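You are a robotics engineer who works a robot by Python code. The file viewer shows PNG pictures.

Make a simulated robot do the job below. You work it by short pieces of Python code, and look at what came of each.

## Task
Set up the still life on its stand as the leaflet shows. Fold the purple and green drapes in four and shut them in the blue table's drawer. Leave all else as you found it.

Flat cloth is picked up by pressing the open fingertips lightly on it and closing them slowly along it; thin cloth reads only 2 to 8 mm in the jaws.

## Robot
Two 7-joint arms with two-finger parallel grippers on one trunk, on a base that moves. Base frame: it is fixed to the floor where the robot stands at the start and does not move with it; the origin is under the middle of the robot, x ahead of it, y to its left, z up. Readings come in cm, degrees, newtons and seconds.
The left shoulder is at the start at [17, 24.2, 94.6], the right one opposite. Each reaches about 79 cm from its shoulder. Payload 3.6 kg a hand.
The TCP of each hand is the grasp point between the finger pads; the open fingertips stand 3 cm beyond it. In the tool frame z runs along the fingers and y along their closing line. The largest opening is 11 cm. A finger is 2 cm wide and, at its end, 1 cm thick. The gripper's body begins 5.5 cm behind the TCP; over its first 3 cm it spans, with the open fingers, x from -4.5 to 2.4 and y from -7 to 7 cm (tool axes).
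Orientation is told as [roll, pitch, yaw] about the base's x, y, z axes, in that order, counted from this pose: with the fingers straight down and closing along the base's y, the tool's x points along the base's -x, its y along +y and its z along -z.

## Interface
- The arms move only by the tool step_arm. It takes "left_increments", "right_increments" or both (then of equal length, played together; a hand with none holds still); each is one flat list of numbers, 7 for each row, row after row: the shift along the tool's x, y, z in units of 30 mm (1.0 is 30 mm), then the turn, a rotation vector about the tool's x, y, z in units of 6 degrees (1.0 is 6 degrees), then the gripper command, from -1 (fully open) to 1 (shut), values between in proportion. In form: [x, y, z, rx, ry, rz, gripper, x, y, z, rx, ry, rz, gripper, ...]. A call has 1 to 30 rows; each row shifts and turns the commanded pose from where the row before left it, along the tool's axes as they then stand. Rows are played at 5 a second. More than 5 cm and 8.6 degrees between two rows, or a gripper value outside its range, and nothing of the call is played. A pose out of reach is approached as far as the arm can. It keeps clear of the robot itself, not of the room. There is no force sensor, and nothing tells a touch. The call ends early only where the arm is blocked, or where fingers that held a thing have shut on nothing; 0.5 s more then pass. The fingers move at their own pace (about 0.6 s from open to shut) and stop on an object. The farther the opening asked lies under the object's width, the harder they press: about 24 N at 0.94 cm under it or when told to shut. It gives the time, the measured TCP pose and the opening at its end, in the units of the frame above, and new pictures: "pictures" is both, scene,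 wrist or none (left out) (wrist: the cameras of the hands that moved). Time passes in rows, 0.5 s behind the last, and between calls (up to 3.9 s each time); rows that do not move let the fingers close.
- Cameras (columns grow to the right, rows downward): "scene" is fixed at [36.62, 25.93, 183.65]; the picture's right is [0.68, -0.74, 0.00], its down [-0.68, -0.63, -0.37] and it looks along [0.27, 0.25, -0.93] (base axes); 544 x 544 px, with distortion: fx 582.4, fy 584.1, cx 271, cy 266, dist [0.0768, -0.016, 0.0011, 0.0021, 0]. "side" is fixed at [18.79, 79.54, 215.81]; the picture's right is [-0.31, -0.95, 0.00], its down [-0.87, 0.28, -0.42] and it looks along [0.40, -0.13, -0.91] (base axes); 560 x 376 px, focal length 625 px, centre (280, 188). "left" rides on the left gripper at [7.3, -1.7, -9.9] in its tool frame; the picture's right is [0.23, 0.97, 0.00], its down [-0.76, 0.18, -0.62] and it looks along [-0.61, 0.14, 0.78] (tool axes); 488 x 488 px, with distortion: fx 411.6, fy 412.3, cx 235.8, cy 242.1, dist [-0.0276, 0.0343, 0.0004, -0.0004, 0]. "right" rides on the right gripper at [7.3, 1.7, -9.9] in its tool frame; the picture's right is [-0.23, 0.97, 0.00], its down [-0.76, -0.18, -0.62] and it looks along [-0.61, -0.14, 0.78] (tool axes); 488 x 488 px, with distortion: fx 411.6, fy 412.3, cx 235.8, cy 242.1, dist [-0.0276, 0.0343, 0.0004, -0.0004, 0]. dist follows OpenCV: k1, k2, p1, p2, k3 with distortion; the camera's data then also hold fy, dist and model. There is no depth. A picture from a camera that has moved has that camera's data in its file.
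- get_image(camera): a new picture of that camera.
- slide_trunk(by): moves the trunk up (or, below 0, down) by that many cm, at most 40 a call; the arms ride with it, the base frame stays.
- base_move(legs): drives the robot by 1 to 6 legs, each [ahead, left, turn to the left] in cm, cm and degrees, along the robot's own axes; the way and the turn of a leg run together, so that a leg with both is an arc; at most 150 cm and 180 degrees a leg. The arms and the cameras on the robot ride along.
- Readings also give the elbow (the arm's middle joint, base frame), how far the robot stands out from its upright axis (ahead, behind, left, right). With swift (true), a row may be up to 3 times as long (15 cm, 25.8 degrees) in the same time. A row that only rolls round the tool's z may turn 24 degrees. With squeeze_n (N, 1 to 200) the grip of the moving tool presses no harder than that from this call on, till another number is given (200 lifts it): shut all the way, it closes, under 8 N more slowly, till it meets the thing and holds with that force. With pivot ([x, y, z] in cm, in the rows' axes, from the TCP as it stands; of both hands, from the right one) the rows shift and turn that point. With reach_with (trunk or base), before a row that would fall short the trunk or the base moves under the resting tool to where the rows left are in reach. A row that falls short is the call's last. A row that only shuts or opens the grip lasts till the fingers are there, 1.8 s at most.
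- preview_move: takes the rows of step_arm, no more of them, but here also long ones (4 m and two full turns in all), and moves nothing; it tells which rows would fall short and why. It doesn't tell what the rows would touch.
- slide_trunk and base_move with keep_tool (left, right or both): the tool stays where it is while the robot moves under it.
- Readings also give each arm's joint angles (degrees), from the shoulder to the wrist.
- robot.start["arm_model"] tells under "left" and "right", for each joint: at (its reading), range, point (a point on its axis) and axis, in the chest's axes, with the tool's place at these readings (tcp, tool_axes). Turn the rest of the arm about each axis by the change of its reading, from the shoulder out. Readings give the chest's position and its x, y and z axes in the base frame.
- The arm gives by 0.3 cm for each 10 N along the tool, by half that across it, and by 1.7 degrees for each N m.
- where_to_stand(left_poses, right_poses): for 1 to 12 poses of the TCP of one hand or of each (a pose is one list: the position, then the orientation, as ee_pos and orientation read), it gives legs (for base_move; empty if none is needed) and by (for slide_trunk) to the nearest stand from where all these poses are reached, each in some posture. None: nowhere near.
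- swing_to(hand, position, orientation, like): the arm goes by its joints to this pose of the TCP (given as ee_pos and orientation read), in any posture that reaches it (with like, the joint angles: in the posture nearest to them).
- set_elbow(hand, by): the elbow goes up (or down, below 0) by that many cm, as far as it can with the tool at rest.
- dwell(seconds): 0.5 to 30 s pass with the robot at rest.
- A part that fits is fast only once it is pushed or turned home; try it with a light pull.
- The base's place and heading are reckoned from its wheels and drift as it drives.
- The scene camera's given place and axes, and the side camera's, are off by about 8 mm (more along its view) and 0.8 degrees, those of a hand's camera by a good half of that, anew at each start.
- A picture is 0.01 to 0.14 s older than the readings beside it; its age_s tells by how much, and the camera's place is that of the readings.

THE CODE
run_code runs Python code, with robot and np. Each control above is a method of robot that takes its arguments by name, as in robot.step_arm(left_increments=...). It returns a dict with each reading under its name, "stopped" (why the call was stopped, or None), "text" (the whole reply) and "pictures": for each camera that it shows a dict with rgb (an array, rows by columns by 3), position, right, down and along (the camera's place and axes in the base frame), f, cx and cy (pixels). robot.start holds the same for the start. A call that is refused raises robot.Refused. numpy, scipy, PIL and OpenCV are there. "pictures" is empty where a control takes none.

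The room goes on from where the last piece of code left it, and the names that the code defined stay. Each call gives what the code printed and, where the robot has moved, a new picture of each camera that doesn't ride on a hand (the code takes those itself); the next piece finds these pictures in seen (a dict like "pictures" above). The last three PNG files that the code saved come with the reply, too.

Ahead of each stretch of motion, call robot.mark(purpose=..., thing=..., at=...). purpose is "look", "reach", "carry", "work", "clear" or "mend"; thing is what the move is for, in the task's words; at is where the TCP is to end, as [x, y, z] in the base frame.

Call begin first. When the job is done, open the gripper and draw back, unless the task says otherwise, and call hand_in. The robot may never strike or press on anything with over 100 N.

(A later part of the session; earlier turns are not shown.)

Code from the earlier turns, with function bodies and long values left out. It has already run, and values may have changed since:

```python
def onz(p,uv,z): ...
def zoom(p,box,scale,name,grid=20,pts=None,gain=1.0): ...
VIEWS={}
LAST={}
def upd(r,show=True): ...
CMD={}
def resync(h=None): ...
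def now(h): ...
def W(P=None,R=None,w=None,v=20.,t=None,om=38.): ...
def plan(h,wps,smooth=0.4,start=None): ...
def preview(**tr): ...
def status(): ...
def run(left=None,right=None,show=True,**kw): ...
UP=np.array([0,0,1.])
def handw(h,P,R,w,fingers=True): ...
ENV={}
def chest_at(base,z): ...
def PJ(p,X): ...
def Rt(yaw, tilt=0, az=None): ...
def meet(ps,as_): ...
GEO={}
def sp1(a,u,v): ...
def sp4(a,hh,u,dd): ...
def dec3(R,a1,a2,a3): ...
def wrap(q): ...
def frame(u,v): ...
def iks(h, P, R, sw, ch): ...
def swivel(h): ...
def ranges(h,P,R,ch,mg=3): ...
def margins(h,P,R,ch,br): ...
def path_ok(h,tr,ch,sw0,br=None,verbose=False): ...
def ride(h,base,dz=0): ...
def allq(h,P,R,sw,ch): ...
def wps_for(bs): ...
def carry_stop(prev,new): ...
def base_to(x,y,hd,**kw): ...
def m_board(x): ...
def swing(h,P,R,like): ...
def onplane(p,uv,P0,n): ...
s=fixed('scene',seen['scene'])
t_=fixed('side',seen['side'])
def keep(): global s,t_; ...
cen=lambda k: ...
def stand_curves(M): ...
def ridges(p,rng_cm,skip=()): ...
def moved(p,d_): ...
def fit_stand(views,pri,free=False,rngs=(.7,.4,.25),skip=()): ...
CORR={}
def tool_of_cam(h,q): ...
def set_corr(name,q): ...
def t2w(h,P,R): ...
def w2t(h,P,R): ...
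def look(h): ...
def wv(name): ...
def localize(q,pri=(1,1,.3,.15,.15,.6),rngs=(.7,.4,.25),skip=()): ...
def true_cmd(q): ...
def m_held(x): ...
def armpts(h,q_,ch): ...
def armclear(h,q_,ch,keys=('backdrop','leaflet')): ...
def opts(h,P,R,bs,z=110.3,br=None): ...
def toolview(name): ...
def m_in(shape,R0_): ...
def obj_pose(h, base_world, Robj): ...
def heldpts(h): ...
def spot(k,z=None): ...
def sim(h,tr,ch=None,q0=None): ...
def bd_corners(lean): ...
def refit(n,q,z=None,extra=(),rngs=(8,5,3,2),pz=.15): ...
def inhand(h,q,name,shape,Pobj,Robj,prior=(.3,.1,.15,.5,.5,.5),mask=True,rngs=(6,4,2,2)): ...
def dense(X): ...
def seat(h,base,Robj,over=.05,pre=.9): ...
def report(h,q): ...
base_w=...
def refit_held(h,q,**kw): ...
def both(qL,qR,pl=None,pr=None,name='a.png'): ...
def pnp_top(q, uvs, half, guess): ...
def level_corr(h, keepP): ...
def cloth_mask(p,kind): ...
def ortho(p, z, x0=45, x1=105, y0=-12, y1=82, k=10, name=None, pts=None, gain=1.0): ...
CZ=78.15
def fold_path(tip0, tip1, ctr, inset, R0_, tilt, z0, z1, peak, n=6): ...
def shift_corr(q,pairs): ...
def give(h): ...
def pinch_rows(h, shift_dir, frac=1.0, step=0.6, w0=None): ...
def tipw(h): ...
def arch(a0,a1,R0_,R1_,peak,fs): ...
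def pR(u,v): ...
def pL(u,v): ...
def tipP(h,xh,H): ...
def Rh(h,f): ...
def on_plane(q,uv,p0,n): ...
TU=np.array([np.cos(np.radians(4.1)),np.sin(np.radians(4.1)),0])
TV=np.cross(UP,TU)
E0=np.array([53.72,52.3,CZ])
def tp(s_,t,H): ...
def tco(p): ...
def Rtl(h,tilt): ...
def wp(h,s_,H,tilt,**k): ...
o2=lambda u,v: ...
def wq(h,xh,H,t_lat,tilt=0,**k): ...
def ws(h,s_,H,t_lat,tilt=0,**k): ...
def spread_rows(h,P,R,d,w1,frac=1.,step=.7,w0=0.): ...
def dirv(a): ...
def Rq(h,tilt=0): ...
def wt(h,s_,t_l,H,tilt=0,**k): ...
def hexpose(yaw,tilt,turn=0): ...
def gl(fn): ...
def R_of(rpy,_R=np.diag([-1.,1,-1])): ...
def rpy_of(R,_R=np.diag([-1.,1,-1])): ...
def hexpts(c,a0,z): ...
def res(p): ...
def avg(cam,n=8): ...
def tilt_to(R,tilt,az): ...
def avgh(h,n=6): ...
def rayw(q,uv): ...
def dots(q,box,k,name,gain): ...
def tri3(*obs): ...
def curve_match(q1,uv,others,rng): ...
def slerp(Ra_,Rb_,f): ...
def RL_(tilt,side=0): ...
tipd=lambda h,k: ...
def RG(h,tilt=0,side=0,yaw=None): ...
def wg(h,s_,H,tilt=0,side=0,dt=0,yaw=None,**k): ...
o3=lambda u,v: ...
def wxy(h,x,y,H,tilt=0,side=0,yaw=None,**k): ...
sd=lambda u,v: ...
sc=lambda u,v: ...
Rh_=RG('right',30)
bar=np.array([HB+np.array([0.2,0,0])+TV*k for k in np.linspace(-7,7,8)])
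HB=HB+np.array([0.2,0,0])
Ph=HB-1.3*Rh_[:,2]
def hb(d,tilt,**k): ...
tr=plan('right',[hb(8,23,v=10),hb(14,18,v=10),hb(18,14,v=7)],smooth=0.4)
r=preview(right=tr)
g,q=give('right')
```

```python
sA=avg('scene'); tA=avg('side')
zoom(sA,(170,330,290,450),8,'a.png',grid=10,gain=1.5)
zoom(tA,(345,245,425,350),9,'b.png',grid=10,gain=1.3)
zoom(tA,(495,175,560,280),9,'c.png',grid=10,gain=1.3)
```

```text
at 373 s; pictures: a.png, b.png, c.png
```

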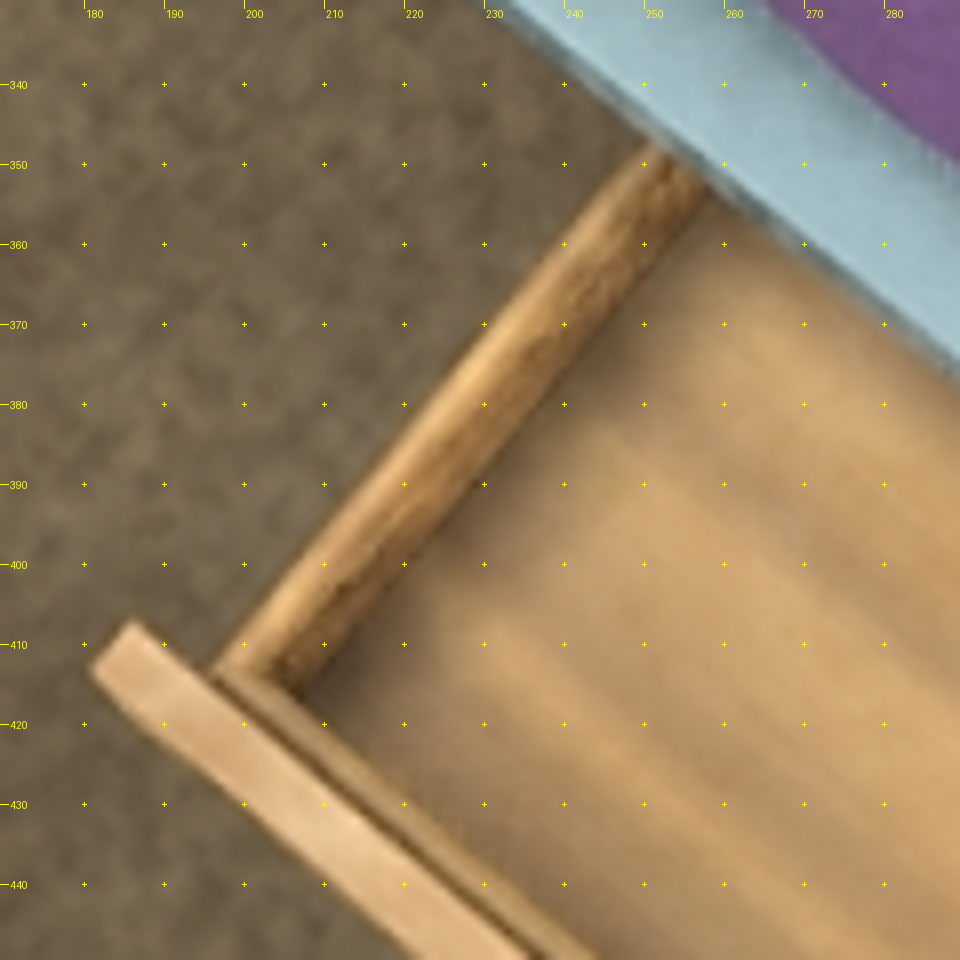

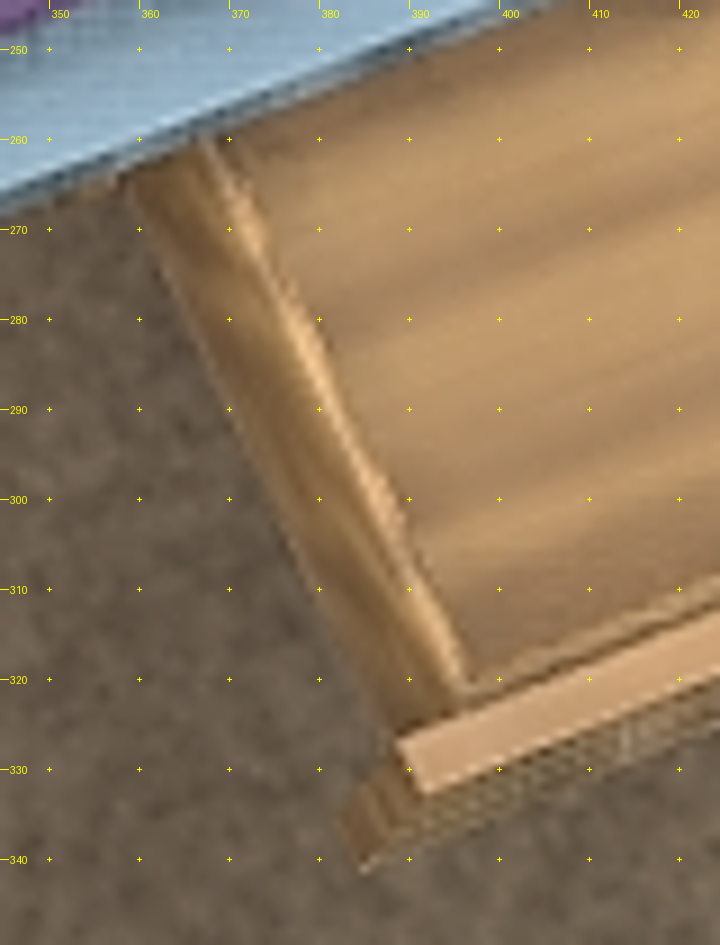

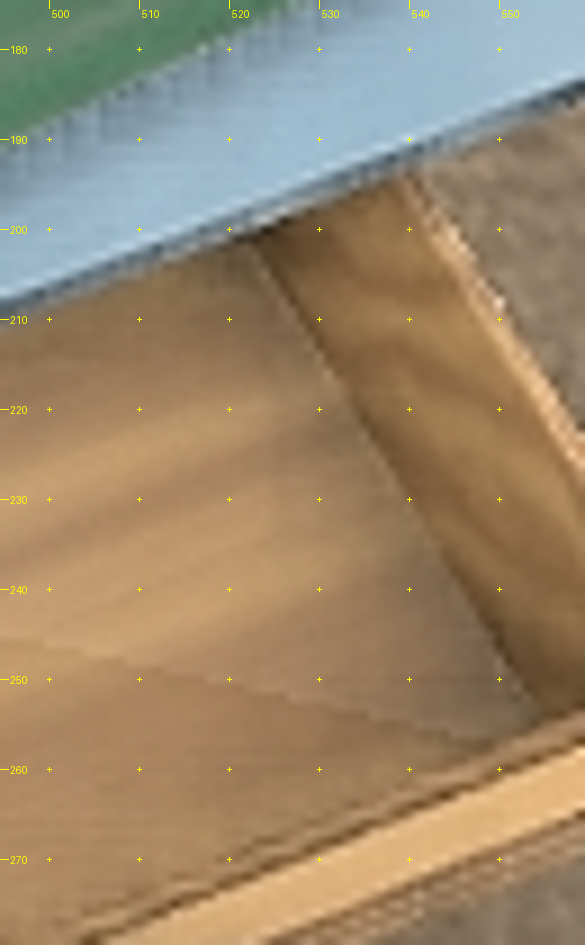

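```python
for a_,b_ in [((186.2,407.3),(388.6,327)),((181,413.3),(391.5,333)),((200,413),(396.7,320.5))]:
    X,e=tri3((sA,np.array(a_)),(tA,np.array(b_))); print(X.round(2),tco(X).round(2),e)
zoom(sA,(410,485,490,544),11,'a.png',grid=10,gain=1.5)
for z in (65,66,67,68):
    print(z,'side R floor',[tco(onz(tA,np.array(u_),z)).round(1) for u_ in [(522.5,201.5),(554.5,254)]],'scene L floor',[tco(onz(sA,np.array(u_),z)).round(1) for u_ in [(258,353),(207,416.5)]])
for z in (72,73,74,75):
    print(z,'side R top inner',[tco(onz(tA,np.array(u_),z)).round(1) for u_ in [(539,195),(559.5,228)]],'scene L top inner',[tco(onz(sA,np.array(u_),z)).round(1) for u_ in [(253,349),(200,413)]])
print(np.round(E0,2))
```

```text
[38.21 45.68 74.44] [-15.94  -5.49  -3.71] [[-0.0, -0.0], [0.0, -0.0]]
[36.79 45.6  74.54] [-17.37  -5.48  -3.61] [[-0.1, 0.2], [-0.1, -0.2]]
[39.16 43.21 73.71] [-15.17  -8.03  -4.44] [[-0.1, 0.2], [-0.1, -0.2]]
65 side R floor [array([  1.8, -55. , -13.2]), array([-13.8, -55. , -13.2])] scene L floor [array([  1.6,  -8.2, -13.2]), array([-14.5,  -8.2, -13.2])]
66 side R floor [array([  1.6, -54.4, -12.2]), array([-13.9, -54.5, -12.2])] scene L floor [array([  1.5,  -8.3, -12.2]), array([-14.5,  -8.3, -12.2])]
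67 side R floor [array([  1.3, -53.9, -11.2]), array([-14. , -53.9, -11.2])] scene L floor [array([  1.3,  -8.5, -11.2]), array([-14.6,  -8.5, -11.2])]
68 side R floor [array([  1.1, -53.3, -10.2]), array([-14.2, -53.4, -10.2])] scene L floor [array([  1.1,  -8.6, -10.2]), array([-14.6,  -8.6, -10.2])]
72 side R top inner [array([  0.2, -55.9,  -6.2]), array([ -9.4, -55.9,  -6.2])] scene L top inner [array([ 0.4, -8. , -6.2]), array([-15.1,  -7.7,  -6.2])]
73 side R top inner [array([ -0.1, -55.3,  -5.2]), array([ -9.5, -55.3,  -5.2])] scene L top inner [array([ 0.3, -8.1, -5.2]), array([-15.1,  -7.9,  -5.2])]
74 side R top inner [array([ -0.3, -54.7,  -4.2]), array([ -9.7, -54.7,  -4.2])] scene L top inner [array([ 0.1, -8.3, -4.2]), array([-15.1,  -8.1,  -4.2])]
75 side R top inner [array([ -0.5, -54.1,  -3.2]), array([ -9.9, -54.1,  -3.2])] scene L top inner [array([-0.1, -8.4, -3.2]), array([-15.2,  -8.2,  -3.2])]
[53.72 52.3  78.15]
at 373 s; pictures: a.png
```

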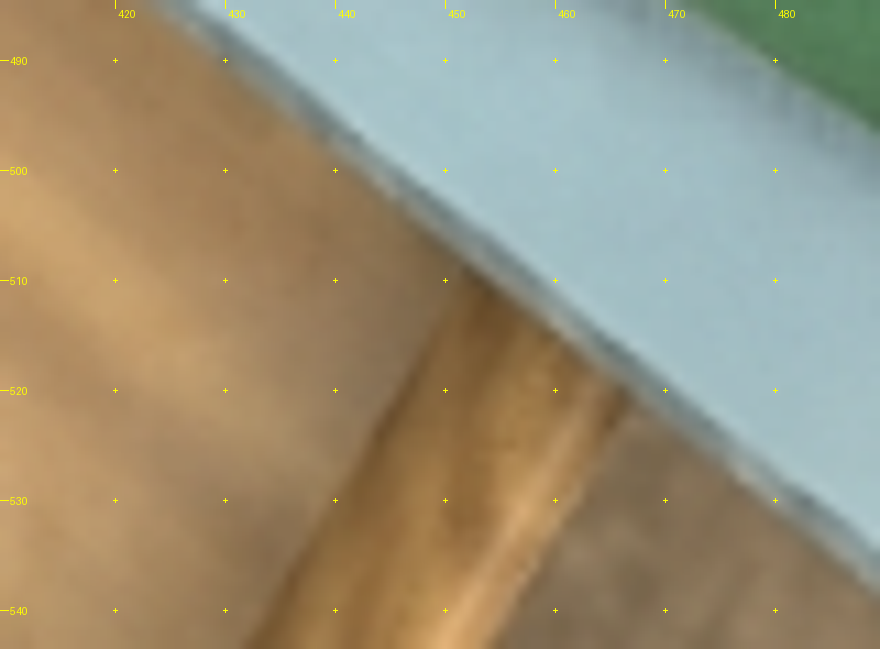

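```python
print(LAST['text'] if 'text' in LAST else {k:LAST[k] for k in LAST if k!='pictures'})
print([tco(onz(sA,np.array(u_),z)).round(1) for z in (65,66) for u_ in [(452,510),(432,544)]])
def hb(d,tilt,**k):
    R=RG('right',tilt); return W(HB-d*TU+TV*0.3*d/18+UP*0.1-1.3*R[:,2],R,**k)
tr=plan('right',[hb(24,9,v=7),hb(27,6,v=7),hb(30,3,v=7)],smooth=0.2)
r=preview(right=tr)
```

```text
{'stopped': None, 'clock': 372.9, 'left_ee_pos': [52.79, 61.93, 90.7], 'left_orientation': [0.0, 0.0, -171.5], 'left_width': 1.89, 'left_joint angles': [57.5, 35.3, -56.9, 107.1, 109.2, -132.3, -68.0], 'left_elbow': [34.41, 83.5, 103.81], 'right_ee_pos': [33.59, 17.48, 71.6], 'right_orientation': [-14.5, -0.6, 93.2], 'right_width': 1.18, 'right_joint angles': [58.0, 58.1, -123.7, 126.5, 26.8, -72.6, 34.6], 'right_elbow': [31.41, -6.4, 106.9], 'trunk travel left (down, up)': [-31.6, 44.7], 'robot x, y, heading': [8.61, 41.58, 3.3], 'stands out': [56.0, 31.0, 48.0, 56.0], 'chest position': [13.39, 42.06, 120.18], 'chest axes': [[0.9891, 0.0588, -0.1349], [-0.0594, 0.9982, -0.0005], [0.1346, 0.0085, 0.9909]], 'arm_model': {'left': {'at': [147.83, 79.23, -110.45, 129.73, 141.64, -117.03, 89.28], 'range': [[-66.0, 170.0], [-23.0, 147.0], [-147.0, 147.0], [2.0, 144.0], [-164.0, 164.0], [-164.0, 164.0], [-172.0, 172.0]], 'point': [[1.92, 17.36, 0.01], [1.92, 24.16, 0.01], [2.85, 33.35, 1.49], [7.31, 54.3, 6.68], [13.98, 49.15, 11.42], [24.56, 34.21, 18.38], [26.88, 34.18, 13.39]], 'axis': [[0.0001, -1.0, -0.0001], [-0.8469, -0.0001, 0.5318], [-0.0994, -0.9824, -0.1584], [0.6109, 0.0654, -0.789], [-0.5406, 0.7626, -0.3553], [-0.996, -0.0089, 0.0886], [-0.4216, 0.0049, 0.9068]], 'slides': [False, False, False, False, False, False, False], 'tcp': [32.57, 34.12, 1.15], 'tool_axes': [[-0.9068, -0.0005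, -0.4216], [0.0016, 1.0, -0.0046], [0.4216, -0.0049, -0.9068]]}, 'right': {'at': [123.3, 26.51, -80.12, 115.22, -119.9, 122.79, -132.2], 'range': [[-66.0, 170.0], [-23.0, 147.0], [-147.0, 147.0], [2.0, 144.0], [-164.0, 164.0], [-164.0, 164.0], [-172.0, 172.0]], 'point': [[1.92, -17.38, 0.0], [1.92, -24.18, 0.0], [8.92, -28.36, 4.6], [26.04, -35.54, 16.47], [27.69, -26.52, 19.52], [26.29, -7.18, 22.24], [28.62, -7.18, 17.26]], 'axis': [[0.0001, -1.0, -0.0001], [0.5496, 0.0001, -0.8354], [0.7476, -0.4464, 0.4918], [-0.6054, -0.1536, 0.7809], [-0.0715, 0.9877, 0.1388], [-0.3695, 0.5815, -0.7248], [0.4235, 0.0001, -0.9059]], 'slides': [False, False, False, False, False, False, False], 'tcp': [34.34, -7.17, 5.03], 'tool_axes': [[-0.9059, -0.0003, -0.4235], [-0.0004, 1.0, -0.0001], [0.4235, 0.0001, -0.9059]]}}, "right joints allow a turn about the tool's z of": [240.0, -220.0], "left joints allow a turn about the tool's z of": [120.0, -250.0]}
[array([  1.2, -54.7, -13.2]), array([ -5.9, -54.8, -13.2]), array([  1. , -54.5, -12.2]), array([ -6. , -54.5, -12.2])]
10 rows: every row is in reach
at 373 s; pictures: scene, side
```

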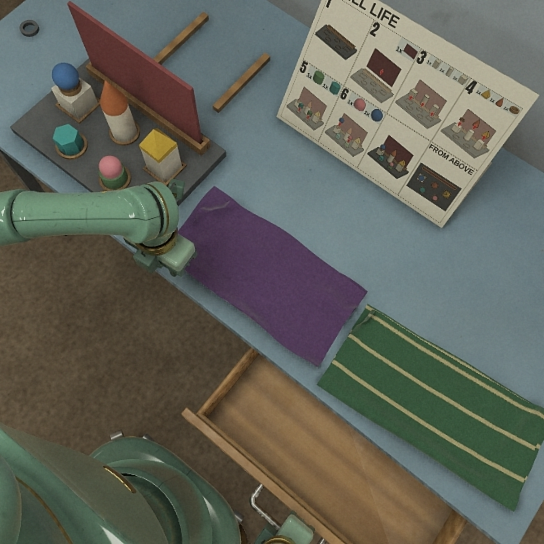

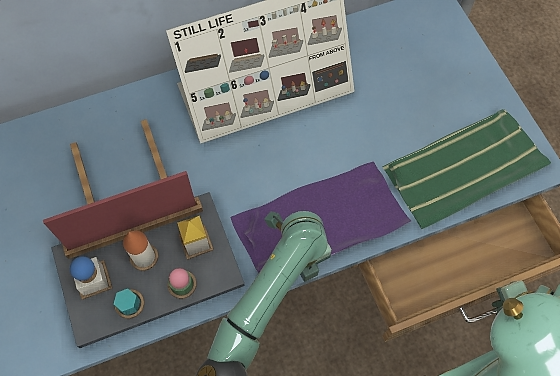

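```python
tl=lambda d: float(np.interp(d,[18,24,27,30],[14,9,6,4]))
D=18
for d in [21.5,22.8,24.0,25.2,26.4]:
    tr=plan('right',[hb(d,tl(d),t=0.4 if d==21.5 else 0.19)],smooth=0.2 if d==21.5 else 0.01)
    ok=run(right=tr,show=False)
    g=np.array(LAST['right_ee_pos'])-CMD['right'][0]; D=d
    print(d,len(tr),'give',g.round(2),LAST['right_width'])
    if not ok or g[0]>0.55 or LAST['right_width']>1.35: break
g,q=give('right'); print('give',g.round(2),LAST['right_width'])
keep()
zoom(q,(0,0,488,488),1.5,'a.png',grid=0)
zoom(s,(100,250,494,544),2.4,'b.png',grid=20,gain=1.3)
status()
```

```text
21.5 3 give [0.37 0.06 0.13] 1.18
22.8 1 give [0.3  0.05 0.15] 1.18
24.0 1 give [0.3  0.06 0.14] 1.18
25.2 1 give [0.32 0.06 0.16] 1.18
26.4 1 give [0.32 0.05 0.16] 1.18
give [0.26 0.06 0.19] 1.18
left world [53.21 62.68 90.9 ] [   0.     0.  -170.4] meas-cmd [-0.05  0.    0.02] [0. 0. 0.] w 1.89 q [57.5, 35.3, -56.9, 107.1, 109.2, -132.3, -68.0] elb [34.41, 83.5, 103.81]
right world [26.01 17.6  71.35] [-7.3 -0.3 93.8] meas-cmd [0.32 0.05 0.16] [ 0.3 -0.7 -0.3] w 1.18 q [48.8, 59.8, -124.1, 131.6, 25.8, -78.2, 37.5] elb [28.7, -7.11, 105.5]
t 376.4 base [8.61, 41.58, 3.3] chest [13.4, 41.98, 120.21]
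at 376 s; pictures: scene, side, a.png, b.png
```

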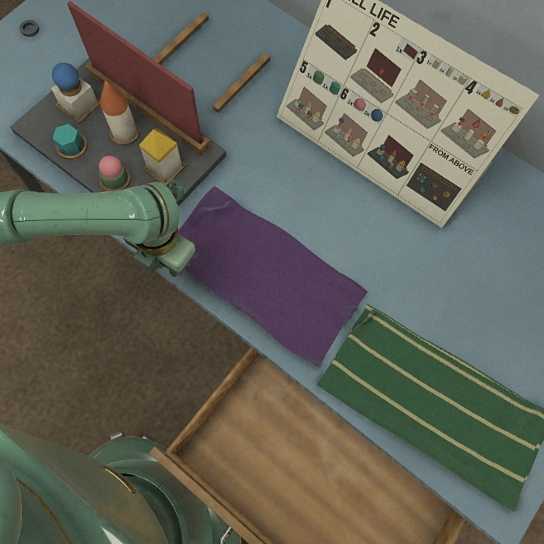

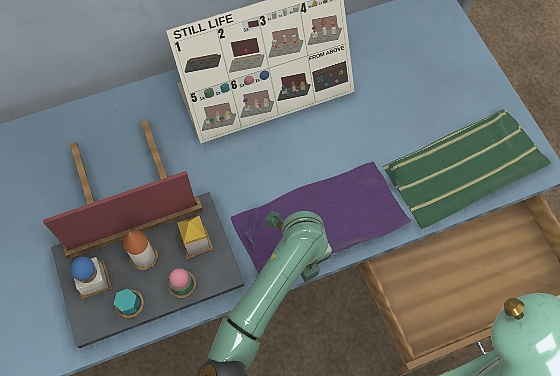

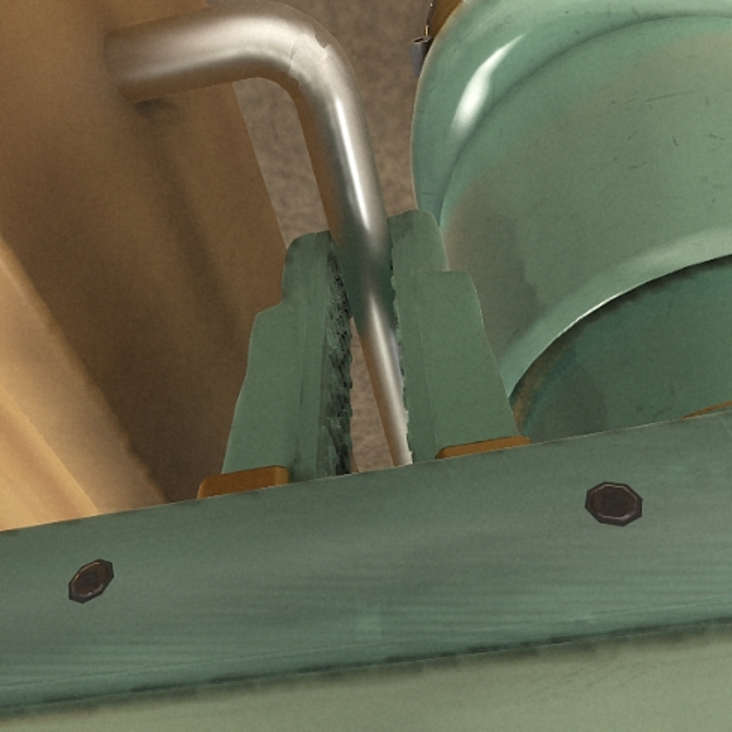

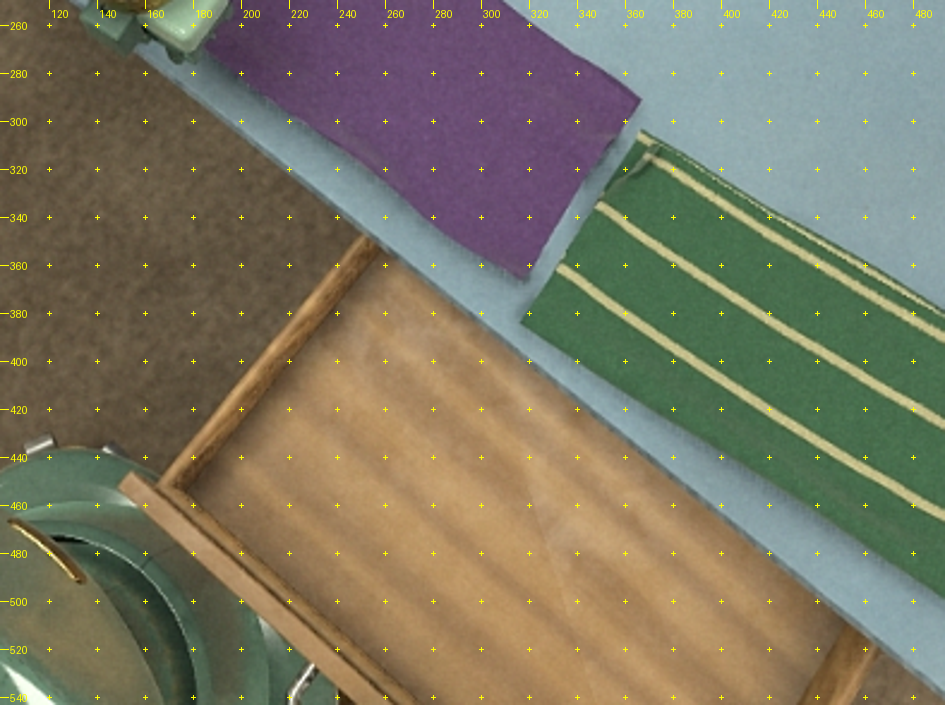

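```python
o=q['position']; print(o)
for u_ in [(277,100),(290,145),(310,195),(340,265),(350,295),(345,30),(310,90)]:
    v=rayw(q,np.array(u_,float)); vv=v[:2]/np.linalg.norm(v[:2]); c=np.array([9.5,42.5])-o[:2]; tt=c@vv; pt=o+v*tt/np.linalg.norm(v[:2])
    print(u_,'tangent',pt.round(1),'r',np.linalg.norm(pt[:2]-[9.5,42.5]).round(1), 'at y=42.5',(o+v*(42.5-o[1])/v[1]).round(1))
print(ENV.keys() if isinstance(ENV,dict) else ENV)
```

```text
[23.93 10.4  80.79]
(277, 100) tangent [29.8 38.2  8.6] r 20.8 at y=42.5 [30.7 42.5 -2.5]
(290, 145) tangent [27.5 40.4 22. ] r 18.1 at y=42.5 [27.7 42.5 17.8]
(310, 195) tangent [24.7 42.1 33.6] r 15.2 at y=42.5 [24.7 42.5 33. ]
(340, 265) tangent [21.7 43.3 46.2] r 12.2 at y=42.5 [21.7 42.5 47.1]
(350, 295) tangent [21.  43.5 50.6] r 11.5 at y=42.5 [21.1 42.5 51.6]
(345, 30) tangent [ 13.   43.6 -53. ] r 3.7 at y=42.5 [ 13.4  42.5 -48.4]
(310, 90) tangent [24.  42.5 -5.8] r 14.5 at y=42.5 [24.  42.5 -5.9]
dict_keys(['stand', 'rail', 'st1', 'st2', 'leaflet', 'backdrop', 'wcyl', 'cube', 'box', 'ring', 'cone', 'pyr', 'green', 'hex', 'ball', 'dome'])
at 376 s; pictures: none, as the robot has not moved
```

```python
for d in [27.6,28.8]:
    tr=plan('right',[hb(d,tl(d),t=0.19)],smooth=0.01)
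    ok=run(right=tr,show=False)
    g=np.array(LAST['right_ee_pos'])-CMD['right'][0]; D=d
    print(d,len(tr),'give',g.round(2),LAST['right_width'])
    if not ok or g[0]>0.55 or LAST['right_width']>1.35: break
g,q=give('right'); print('give',g.round(2),LAST['right_width'])
sA=avg('scene'); tA=avg('side')
ortho(sA,CZ,20,90,-12,80,10,'a.png',gain=1.3)
status()
```

```text
27.6 1 give [0.36 0.07 0.19] 1.18
28.8 1 give [0.34 0.07 0.18] 1.18
give [0.3  0.07 0.2 ] 1.18
left world [53.22 62.72 90.88] [   0.     0.  -170.4] meas-cmd [-0.04  0.04  0.  ] [0. 0. 0.] w 1.89 q [57.5, 35.3, -56.9, 107.1, 109.2, -132.3, -68.0] elb [34.41, 83.5, 103.81]
right world [23.67 17.49 71.37] [-5.4 -0.2 93.8] meas-cmd [0.34 0.07 0.18] [ 0.2 -0.6 -0.3] w 1.18 q [46.2, 60.0, -124.6, 132.4, 24.7, -79.3, 38.6] elb [27.99, -7.19, 105.09]
t 377.7 base [8.61, 41.58, 3.3] chest [13.41, 42.02, 120.21]
at 378 s; pictures: scene, side, a.png
```

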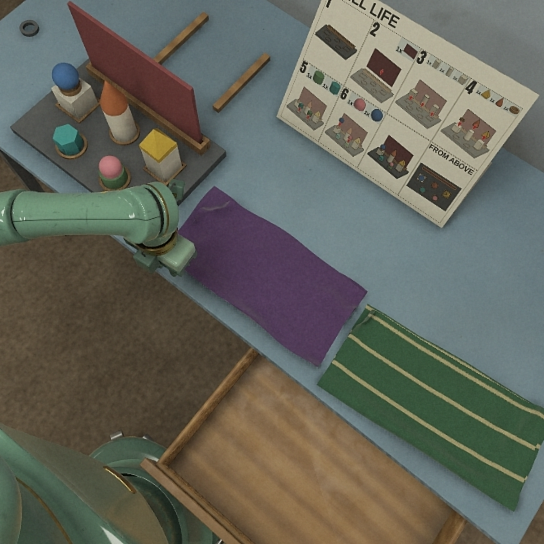

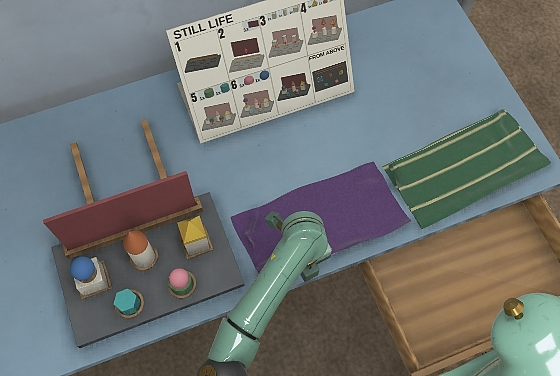

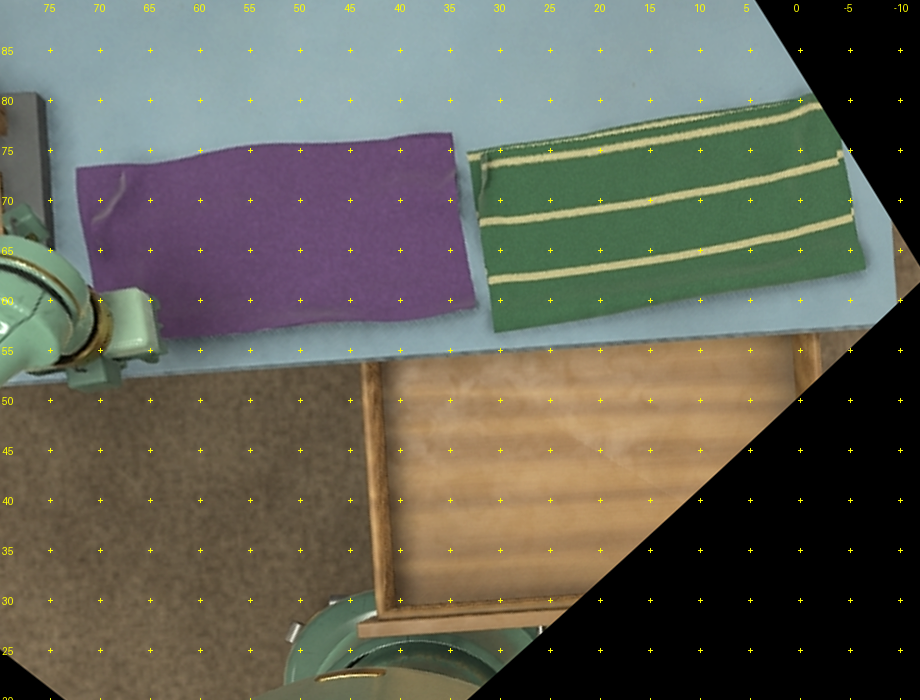

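```python
def RM(h,az,lean):
    # closing across the line of azimuth az, leaning so that the fingers point along it
    return Rt(az-180 if h=='left' else az,lean,az)
def wm(h,xy,H,az,lean,**k):
    R=RM(h,az,lean); d=dirv(az)[:2] if len(dirv(az))>2 else dirv(az)
    tip=np.array([xy[0],xy[1],CZ+H+1.0*abs(np.sin(np.radians(lean)))])
    return W(tip-3*R[:,2],R,**k)
PF=np.array([73.5,53.4]);PN=np.array([59.4,51.6]); AZ=6
print(RM('left',6,20).round(2),rpy_of(RM('left',6,20)),rpy_of(RM('right',6,20)))
for bs in [(9.5,42.5,4.3),(9.5,42.5,-8),(9.5,50,-10)]:
  for z in (120.2,115):
    print(bs,z)
    for lf,ln in [(22,28),(12,18)]:
        a_=wm('left',PF,0,AZ,lf);b_=wm('right',PN,0,AZ,ln)
        print('  L',lf,opts('left',a_['P'],a_['R'],bs,z)); print('  R',ln,opts('right',b_['P'],b_['R'],bs,z))
```

```text
[[ 0.93  0.1   0.34]
 [ 0.1  -0.99  0.04]
 [ 0.34  0.   -0.94]] [   0.   20. -174.] [ -0. -20.   6.]
(9.5, 42.5, 4.3) 120.2
  L 22 L=56.9 | -10: m28 c24 (72,-71,-104) | 10: m27 c24 (84,-62,-102) | 30: m21 c24 (98,-52,-102) | 50: m3 c25 (113,-42,-106) | 70: -
  R 28 L=49.4 | -10: m24 c36 (62,-89,115) | 10: m21 c36 (69,-78,122) | 30: m14 c36 (75,-65,127) | 50: m3 c36 (80,-50,131) | 70: -
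  L 12 L=59.7 | -10: m18 c23 (88,-75,-121) | 10: m17 c23 (105,-69,-122) | 30: m15 c23 (123,-63,-124) | 50: m3 c23 (143,-58,-128) | 70: -
  R 18 L=51.3 | -10: m23 c33 (75,-88,106) | 10: m20 c33 (83,-75,109) | 30: m14 c33 (91,-60,109) | 50: m4 c33 (100,-46,107) | 70: -
(9.5, 42.5, 4.3) 115
  L 22 L=53.2 | -10: m35 c23 (76,-83,-93) | 10: m33 c22 (85,-71,-91) | 30: m22 c23 (95,-58,-91) | 50: m5 c24 (107,-44,-94) | 70: -
  R 28 L=45.8 | -10: m27 c36 (70,-100,123) | 10: m23 c36 (75,-86,128) | 30: m16 c36 (80,-71,132) | 50: m7 c36 (83,-55,135) | 70: -
  L 12 L=56.2 | -10: m29 c22 (90,-87,-103) | 10: m29 c22 (102,-76,-104) | 30: m23 c22 (116,-64,-108) | 50: m5 c23 (133,-54,-115) | 70: -
  R 18 L=47.8 | -10: m26 c33 (81,-98,115) | 10: m23 c33 (87,-82,116) | 30: m17 c33 (94,-66,116) | 50: m8 c33 (101,-49,113) | 70: -
(9.5, 42.5, -8) 120.2
  L 22 L=51.9 | -10: m50 c22 (69,-79,-91) | 10: m42 c22 (77,-67,-86) | 30: m21 c23 (84,-53,-84) | 50: m2 c24 (93,-39,-84) | 70: -
  R 28 L=53.6 | -10: m8 c36 (62,-81,103) | 10: m5 c36 (72,-71,108) | 30: - | 50: - | 70: -
  L 12 L=54.7 | -10: m46 c21 (83,-82,-100) | 10: m43 c21 (94,-70,-100) | 30: m22 c22 (106,-58,-103) | 50: m3 c23 (122,-45,-109) | 70: -
  R 18 L=55.8 | -10: m5 c33 (76,-81,92) | 10: m3 c33 (88,-70,93) | 30: - | 50: - | 70: -
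(9.5, 42.5, -8) 115
  L 22 L=47.9 | -10: m55 c20 (75,-89,-83) | 10: m42 c20 (80,-75,-79) | 30: m20 c21 (86,-59,-77) | 50: m1 c23 (92,-43,-77) | 70: -
  R 28 L=50.4 | -10: m11 c36 (69,-92,111) | 10: m8 c36 (77,-80,115) | 30: m2 c36 (84,-66,118) | 50: - | 70: -
  L 12 L=50.9 | -10: m52 c19 (88,-92,-90) | 10: m43 c19 (96,-77,-91) | 30: m21 c20 (106,-61,-94) | 50: m2 c22 (118,-46,-101) | 70: -
  R 18 L=52.6 | -10: m9 c33 (81,-91,102) | 10: m6 c33 (91,-78,103) | 30: m1 c33 (101,-64,101) | 50: - | 70: -
(9.5, 50, -10) 120.2
  L 22 L=53.5 | -10: m41 c21 (70,-80,-85) | 10: m40 c21 (79,-69,-81) | 30: m21 c22 (88,-56,-80) | 50: m3 c23 (99,-43,-81) | 70: -
  R 28 L=50.1 | -10: m20 c36 (60,-82,102) | 10: m17 c36 (67,-70,108) | 30: m10 c36 (72,-58,114) | 50: m1 c36 (77,-44,119) | 70: -
  L 12 L=56.1 | -10: m37 c20 (84,-82,-96) | 10: m36 c20 (96,-71,-96) | 30: m22 c21 (110,-60,-99) | 50: m3 c22 (126,-49,-105) | 70: -
  R 18 L=52.4 | -10: m17 c33 (74,-83,92) | 10: m15 c33 (83,-70,95) | 30: m9 c33 (92,-56,95) | 50: m1 c33 (103,-42,93) | 70: -
(9.5, 50, -10) 115
  L 22 L=49.6 | -10: m47 c19 (76,-91,-76) | 10: m41 c19 (83,-77,-73) | 30: m21 c20 (89,-62,-72) | 50: m3 c22 (97,-47,-73) | 70: -
  R 28 L=46.5 | -10: m22 c36 (67,-92,109) | 10: m19 c36 (73,-79,115) | 30: m12 c36 (77,-64,119) | 50: m3 c36 (80,-49,123) | 70: -
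  L 12 L=52.3 | -10: m44 c18 (88,-93,-85) | 10: m42 c18 (98,-78,-85) | 30: m22 c19 (108,-64,-89) | 50: m4 c21 (122,-50,-96) | 70: -
  R 18 L=49.0 | -10: m20 c33 (80,-93,101) | 10: m17 c33 (87,-78,103) | 30: m12 c33 (94,-62,102) | 50: m3 c33 (102,-46,100) | 70: -
at 378 s; pictures: none, as the robot has not moved
```

```python
def armarm(qL,qR,ch):
    cl,rl=armpts('left',qL,ch); cr,rr=armpts('right',qR,ch)
    Dm=np.linalg.norm(cl[:,None]-cr[None],axis=2)-rl[:,None]-rr[None]; i,j=np.unravel_index(Dm.argmin(),Dm.shape)
    return round(Dm.min(),1),cl[i].round(),cr[j].round()
for bs,z in [((9.5,42.5,4.3),120.2),((9.5,42.5,4.3),115),((9.5,50,-5),120.2)]:
  ch=chest_at(bs,z)
  for lf,ln in [(22,22),(22,28),(22,35),(18,25),(14,22)]:
    a_=wm('left',PF,0,AZ,lf);b_=wm('right',PN,0,AZ,ln); out=[]
    for sw in (-10,10,30):
        ql=[x for x in iks('left',a_['P'],a_['R'],sw,ch) if x[0][5]<0]; qr=[x for x in iks('right',b_['P'],b_['R'],-10,ch) if x[0][5]<0]
        if ql and qr: out.append((sw,armarm(ql[0][0],qr[0][0],ch)[0]))
    print(bs,z,lf,ln,out)
```

```text
(9.5, 42.5, 4.3) 120.2 22 22 [(-10, np.float64(1.5)), (10, np.float64(2.1)), (30, np.float64(2.3))]
(9.5, 42.5, 4.3) 120.2 22 28 [(-10, np.float64(3.3)), (10, np.float64(4.0)), (30, np.float64(4.3))]
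(9.5, 42.5, 4.3) 120.2 22 35 [(-10, np.float64(5.4)), (10, np.float64(6.2)), (30, np.float64(6.7))]
(9.5, 42.5, 4.3) 120.2 18 25 [(-10, np.float64(2.8)), (10, np.float64(3.4)), (30, np.float64(3.8))]
(9.5, 42.5, 4.3) 120.2 14 22 [(-10, np.float64(2.1)), (10, np.float64(2.6)), (30, np.float64(2.9))]
(9.5, 42.5, 4.3) 115 22 22 [(-10, np.float64(2.7)), (10, np.float64(3.2)), (30, np.float64(3.4))]
(9.5, 42.5, 4.3) 115 22 28 [(-10, np.float64(4.5)), (10, np.float64(5.1)), (30, np.float64(5.4))]
(9.5, 42.5, 4.3) 115 22 35 [(-10, np.float64(6.7)), (10, np.float64(7.4)), (30, np.float64(7.8))]
(9.5, 42.5, 4.3) 115 18 25 [(-10, np.float64(4.4)), (10, np.float64(4.9)), (30, np.float64(5.2))]
(9.5, 42.5, 4.3) 115 14 22 [(-10, np.float64(4.0)), (10, np.float64(4.6)), (30, np.float64(4.9))]
(9.5, 50, -5) 120.2 22 22 [(-10, np.float64(3.2)), (10, np.float64(3.6)), (30, np.float64(3.8))]
(9.5, 50, -5) 120.2 22 28 [(-10, np.float64(5.1)), (10, np.float64(5.6)), (30, np.float64(5.8))]
(9.5, 50, -5) 120.2 22 35 [(-10, np.float64(7.4)), (10, np.float64(8.0)), (30, np.float64(8.3))]
(9.5, 50, -5) 120.2 18 25 [(-10, np.float64(4.9)), (10, np.float64(5.5)), (30, np.float64(5.7))]
(9.5, 50, -5) 120.2 14 22 [(-10, np.float64(4.6)), (10, np.float64(5.1)), (30, np.float64(5.3))]
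at 378 s; pictures: none, as the robot has not moved
```

```python
prev={}
for k,v in VIEWS.items():
    if k[0] in 'LR' and 'w' in v and 'P' in v:
        h=k[0]; R=v['R']; P=v['P']
        if v['w']<0.6 and prev.get(h,0)>0.6 and P[2]<86:
            print(k,np.round(P,1),np.round(rpy_of(R)),'lean about closing axis %.0f'%np.degrees(np.arcsin(R[2,0])),'closing-line tilt %.0f'%np.degrees(np.arcsin(R[2,1])),v['w'])
        prev[h]=v['w']
print(list(VIEWS)[-5:])
```

```text
L154 [83.6 64.1 80.8] [ -0.  -0. -40.] lean about closing axis -0 closing-line tilt -0 0.22
R155 [86.7 36.4 81.4] [-0. -0. 50.] lean about closing axis -0 closing-line tilt -0 0.0
R158 [86.3 34.5 81.4] [-0. -0. 95.] lean about closing axis -0 closing-line tilt -0 0.22
R186 [66.2 35.8 81.4] [  0.   0. 103.] lean about closing axis 0 closing-line tilt 0 0.22
L199 [83.8 21.3 80.9] [  0.  -0. -62.] lean about closing axis -0 closing-line tilt 0 0.22
['R250', 'R251', 'R252', 'R253', 'R254']
at 378 s; pictures: none, as the robot has not moved
```

```python
def best(h,wp,ch,sw=(-10,10)):
    o=[x for s_ in sw for x in iks(h,wp['P'],wp['R'],s_,ch) if x[0][5]<0]
    return o[0] if o else None
def Lof(h,wp,ch): return np.linalg.norm(wp['P']+wp['R']@GEO[h]['wt']-ch[0]-ch[1]@GEO[h]['S'])
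DZ=65.4-CZ
for bs in [(9.5,42.5,4.3),(9.5,42.5,-3),(9.5,50,-5),(9.5,50,-10),(10,55,-12)]:
  for z in (120.2,115,111):
    ch=chest_at(bs,z); line='%s %s '%(bs,z)
    for lf,ln in [(4,8),(10,14)]:
        a_=wm('left',PF,0,AZ,lf);b_=wm('right',PN,0,AZ,ln); x=best('left',a_,ch);y=best('right',b_,ch)
        line+=' | %d/%d L%.0f R%.0f'%(lf,ln,Lof('left',a_,ch),Lof('right',b_,ch))+((' m%d,%d cl%.1f'%(x[2],y[2],armarm(x[0],y[0],ch)[0])) if x and y else ' -')
    a_=wt('left',-22.5,-13,DZ+1.2);b_=wt('right',-22.5,-27.3,DZ+1.2); x=best('left',a_,ch,(10,30));y=best('right',b_,ch,(10,30))
    line+=' || lay L%.0f R%.0f'%(Lof('left',a_,ch),Lof('right',b_,ch))+((' m%d,%d'%(x[2],y[2])) if x and y else ' -')
    print(line)
```

```text
(9.5, 42.5, 4.3) 120.2  | 4/8 L62 R54 - | 10/14 L60 R52 - || lay L46 R35 m8,23
(9.5, 42.5, 4.3) 115  | 4/8 L59 R50 m22,24 cl0.6 | 10/14 L57 R49 m28,25 cl2.1 || lay L42 R29 m7,11
(9.5, 42.5, 4.3) 111  | 4/8 L56 R48 m29,25 cl2.1 | 10/14 L54 R46 m33,26 cl3.2 || lay L39 R25 m6,1
(9.5, 42.5, -3) 120.2  | 4/8 L59 R57 m28,8 cl0.5 | 10/14 L57 R55 m34,11 cl2.0 || lay L45 R37 m13,22
(9.5, 42.5, -3) 115  | 4/8 L56 R53 m39,13 cl2.4 | 10/14 L54 R52 m42,15 cl3.4 || lay L40 R31 m13,14
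(9.5, 42.5, -3) 111  | 4/8 L53 R51 m44,15 cl3.4 | 10/14 L51 R50 m46,16 cl4.2 || lay L37 R27 m12,5
(9.5, 50, -5) 120.2  | 4/8 L61 R53 - | 10/14 L59 R52 m25,23 cl2.5 || lay L50 R37 m3,27
(9.5, 50, -5) 115  | 4/8 L57 R50 m30,24 cl3.1 | 10/14 L55 R48 m34,26 cl4.2 || lay L46 R31 m3,14
(9.5, 50, -5) 111  | 4/8 L55 R48 m35,26 cl4.2 | 10/14 L53 R46 m38,27 cl4.9 || lay L43 R27 m2,5
(9.5, 50, -10) 120.2  | 4/8 L59 R55 m31,13 cl2.4 | 10/14 L57 R53 m36,16 cl3.6 || lay L48 R38 m7,30
(9.5, 50, -10) 115  | 4/8 L55 R52 m41,17 cl4.0 | 10/14 L53 R50 m43,19 cl4.8 || lay L44 R32 m7,17
(9.5, 50, -10) 111  | 4/8 L52 R50 m45,18 cl4.8 | 10/14 L50 R48 m47,20 cl5.4 || lay L41 R28 m6,8
(10, 55, -12) 120.2  | 4/8 L59 R53 m26,20 cl2.9 | 10/14 L57 R52 m31,23 cl4.1 || lay L52 R39 m0,32
(10, 55, -12) 115  | 4/8 L55 R50 m36,23 cl4.5 | 10/14 L54 R48 m39,25 cl5.3 || lay L48 R33 m1,19
(10, 55, -12) 111  | 4/8 L53 R48 m41,25 cl5.3 | 10/14 L51 R46 m43,26 cl5.8 || lay L45 R29 m1,9
at 378 s; pictures: none, as the robot has not moved
```

```python
P0_,R0_=now('right')
robot.mark(purpose='clear',thing="the blue table's drawer handle",at=[39.,31.,95.])
tr=plan('right',[W(P0_+[0.25,0,0],None,2.9,t=0.5),W(P0_+[0.25,0,0]-R0_[:,2]*6,None,3.0,v=16),W(P0_+[3,2,15],R_of([0,0,85]),3.2,v=20),W(np.array([39,31,95.]),R_of([0,0,50]),3.2,v=22)],smooth=0.4)
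r=preview(right=tr)
if 'every row' in r['text']:
    ok=run(right=tr)
    keep(); zoom(s,(100,250,494,544),2.0,'b.png',grid=20,gain=1.3)
print(CORR)
```

```text
14 rows: right hand would fall short: row 6, 7, 8, 9, 10, 11, 12, 13, 14 (row 6: joint 4 at its end (1 is at the shoulder); short by 1.9 cm and 1.0 degrees; another posture of the arm reaches the last pose; with reach_with the robot looks for a place from which the rows are in reach)
{'right': (array([[ 1.  , -0.01, -0.  ],
       [ 0.01,  1.  , -0.  ],
       [ 0.  ,  0.  ,  1.  ]]), array([ 1.04,  0.11, -0.37])), 'left': (array([[ 1.  , -0.02,  0.  ],
       [ 0.02,  1.  ,  0.  ],
       [ 0.  ,  0.  ,  1.  ]]), array([ 1.65, -0.2 ,  0.15]))}
at 378 s; pictures: scene, side
```

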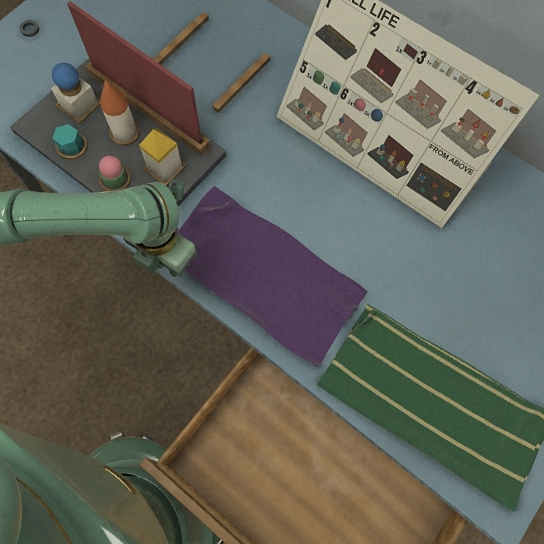

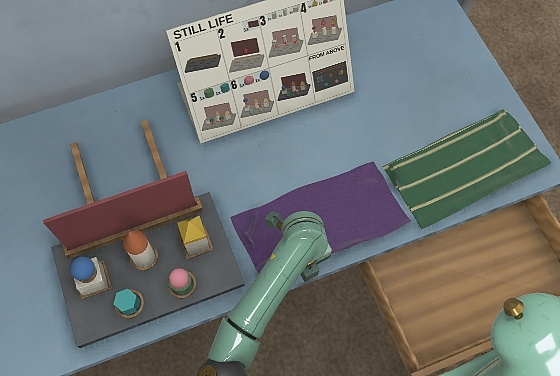

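```python
tr=plan('right',[W(P0_+[0.25,0,0],None,2.9,t=0.5),W(P0_+[0.25,0,4],R_of([0,0,94]),3.0,v=14),W(P0_+[0.8,0.5,7.8],R_of([4,0,94]),3.0,v=14),W(P0_+[8,3,9.5],R_of([4,0,85]),3.2,v=18),W(np.array([41,31,93.]),R_of([0,0,50]),3.2,v=22)],smooth=0.3)
for P,R,w in tr:
    Pw,Rw=t2w('right',P,R); pts=tco(handw('right',Pw,Rw,w)); m=(pts[:,0]>-28.4)&(pts[:,0]<-25.9)
    print(Pw.round(1),'over the front by',(pts[m,2].min()+CZ-74.5).round(1) if m.any() else None)
r=preview(right=tr)
```

```text
[23.4 17.4 71.2] over the front by 2.6
[23.5 17.4 71.2] over the front by 2.6
[23.5 17.4 71.4] over the front by 2.8
[23.6 17.4 73. ] over the front by 4.3
[23.7 17.5 75.7] over the front by 6.7
[24.3 17.9 78.2] over the front by 8.9
[26.6 18.8 79.6] over the front by 1.9
[29.8 19.9 80.4] over the front by 3.0
[32.4 21.6 82.1] over the front by 4.8
[34.4 23.8 84.6] over the front by 15.9
[36.5 26.  87.2] over the front by 18.4
[38.5 28.2 89.8] over the front by None
[40.3 30.2 92.1] over the front by None
[41. 31. 93.] over the front by None
14 rows: right hand would fall short: row 6, 7 (row 6: joint 4 at its end (1 is at the shoulder); short by 0.7 cm and 0.0 degrees; another posture of the arm reaches the last pose; with reach_with the robot looks for a place from which the rows are in reach)
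at 378 s; pictures: scene, side
```

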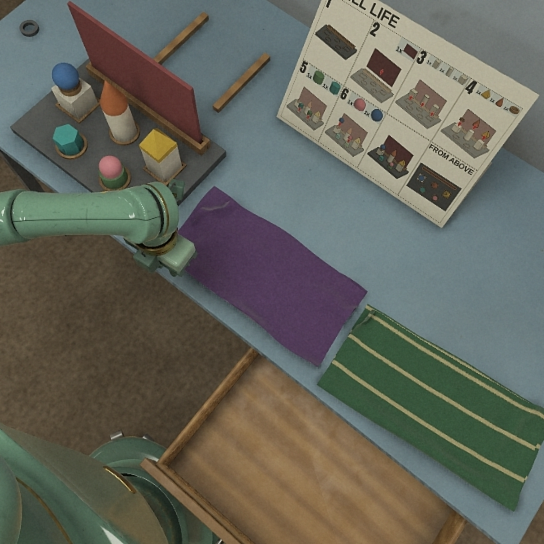

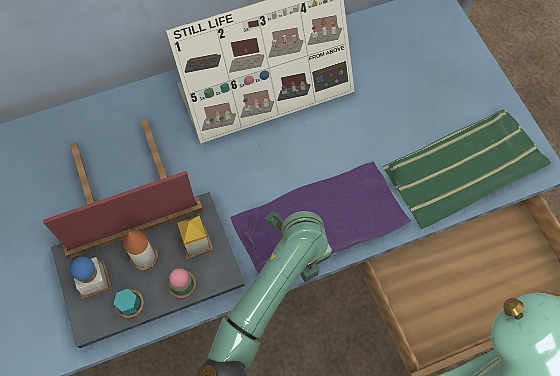

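```python
tr=plan('right',[W(P0_+[0.25,0,0],None,2.9,t=0.5),W(P0_+[0.4,0,3.5],R_of([3,0,94]),3.0,v=12),W(P0_+[1.6,0.5,7.5],R_of([16,0,94]),3.0,v=12),W(P0_+[9,3,9.8],R_of([12,0,85]),3.2,v=18),W(np.array([41,31,93.]),R_of([0,0,50]),3.2,v=22)],smooth=0.3)
cl=[]
for P,R,w in tr:
    Pw,Rw=t2w('right',P,R); pts=handw('right',Pw,Rw,w); pc=tco(pts)
    # distance to the drawer front as a box
    ds=np.maximum(0,np.maximum(-28.3-pc[:,0],pc[:,0]+25.9)); dz=np.maximum(0,pts[:,2]-74.5); cl.append(np.hypot(ds,dz).min().round(1))
print(cl)
r=preview(right=tr)
if 'every row' in r['text'] and min(cl)>0.9:
    robot.mark(purpose='clear',thing="the blue table's drawer handle",at=[41.,31.,93.])
    ok=run(right=tr)
```

```text
[np.float64(2.6), np.float64(2.1), np.float64(1.5), np.float64(1.2), np.float64(0.9), np.float64(1.3), np.float64(0.8), np.float64(1.9), np.float64(4.0), np.float64(6.1), np.float64(8.6), np.float64(11.4), np.float64(14.3), np.float64(16.9), np.float64(18.0)]
15 rows: every row is in reach
at 378 s; pictures: scene, side
```

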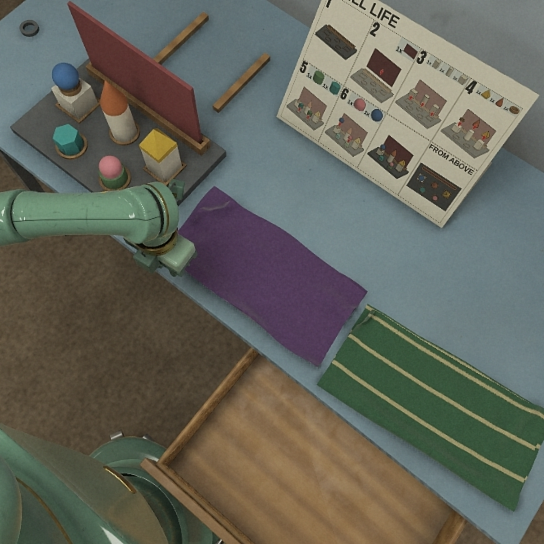

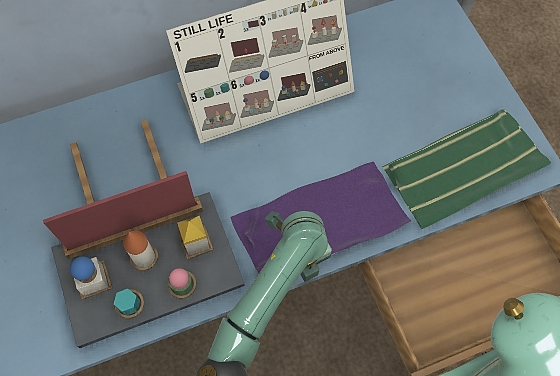

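```python
def frontcl(h,tr):
    cl=[]
    for P,R,w in tr:
        Pw,Rw=t2w(h,P,R); pts=handw(h,Pw,Rw,w); pc=tco(pts)
        ds=np.maximum(0,np.maximum(-28.3-pc[:,0],pc[:,0]+25.9)); dz=np.maximum(0,pts[:,2]-74.5); cl.append(float(np.hypot(ds,dz).min().round(1)))
    return cl
tr=plan('right',[W(P0_+[0.25,0,0],None,2.8,t=0.5),W(P0_+[0.2,0,4.2],R_of([0,0,94]),2.8,v=12),W(P0_+[0.9,0.8,8.6],R_of([21,0,94]),2.8,v=12),W(P0_+[8,3,11.3],R_of([18,0,85]),3.2,v=18),W(np.array([41,31,93.]),R_of([0,0,50]),3.2,v=22)],smooth=0.3)
cl=frontcl('right',tr); print(cl)
r=preview(right=tr)
if 'every row' in r['text'] and min(cl)>1.1:
    robot.mark(purpose='clear',thing="the blue table's drawer handle",at=[41.,31.,93.])
    ok=run(right=tr)
```

```text
[2.6, 2.1, 1.5, 1.3, 1.4, 1.9, 2.3, 2.2, 3.1, 4.9, 7.5, 9.7, 12.1, 14.6, 17.0, 18.0]
16 rows: every row is in reach
left world [53.2  62.71 90.89] [   0.     0.  -170.4] meas-cmd [-0.06  0.03  0.01] [0. 0. 0.] w 1.89 q [57.5, 35.3, -56.9, 107.1, 109.2, -132.3, -68.0] elb [34.41, 83.5, 103.81]
right world [41.01 31.08 92.94] [ 0.2  0.  50.1] meas-cmd [ 0.01  0.08 -0.06] [0.1 0.2 0.1] w 3.07 q [97.3, 38.3, -107.5, 136.2, 104.8, -93.2, 81.3] elb [43.91, 2.39, 118.89]
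t 382.1 base [8.61, 41.58, 3.3] chest [13.38, 42.0, 120.21]
at 382 s; pictures: scene, side
```

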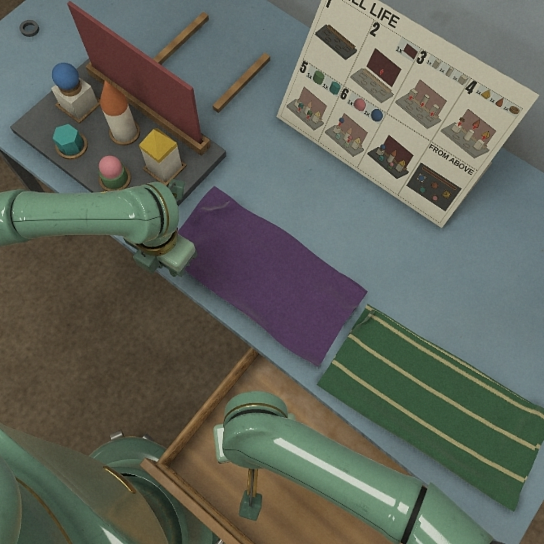

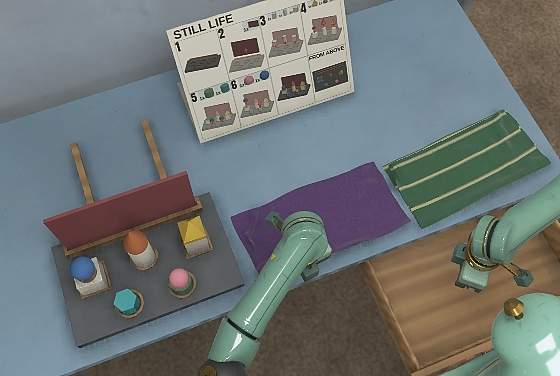

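```python
robot.mark(purpose='reach',thing='purple drape (middle line, both hands)',at=[73.5,53.4,81.2])
r=base_w(9.3,46,-7)
r=upd(robot.slide_trunk(by=-5),False); resync(); print(r['stopped'])
status()
keep()
qL=look('left');qR=look('right')
zoom(s,(0,150,394,544),2.2,'a.png',grid=0,gain=1.3)
both(qL,qR)
```

```text
None
left world [56.62 58.39 85.96] [  0.    0.1 178.7] meas-cmd [0. 0. 0.] [0. 0. 0.] w 1.89 q [74.6, 41.9, -77.0, 111.0, 107.7, -112.9, -71.4] elb [45.51, 84.42, 104.6]
right world [38.52 29.41 88.06] [ 0.1 -0.1 39.3] meas-cmd [0. 0. 0.] [0. 0. 0.] w 3.07 q [108.7, 35.3, -116.7, 139.5, 101.6, -83.7, 83.0] elb [38.69, 1.69, 117.5]
t 384.7 base [8.64, 45.66, -7.4] chest [15.22, 45.13, 115.25]
at 385 s; pictures: scene, side, a.png
```

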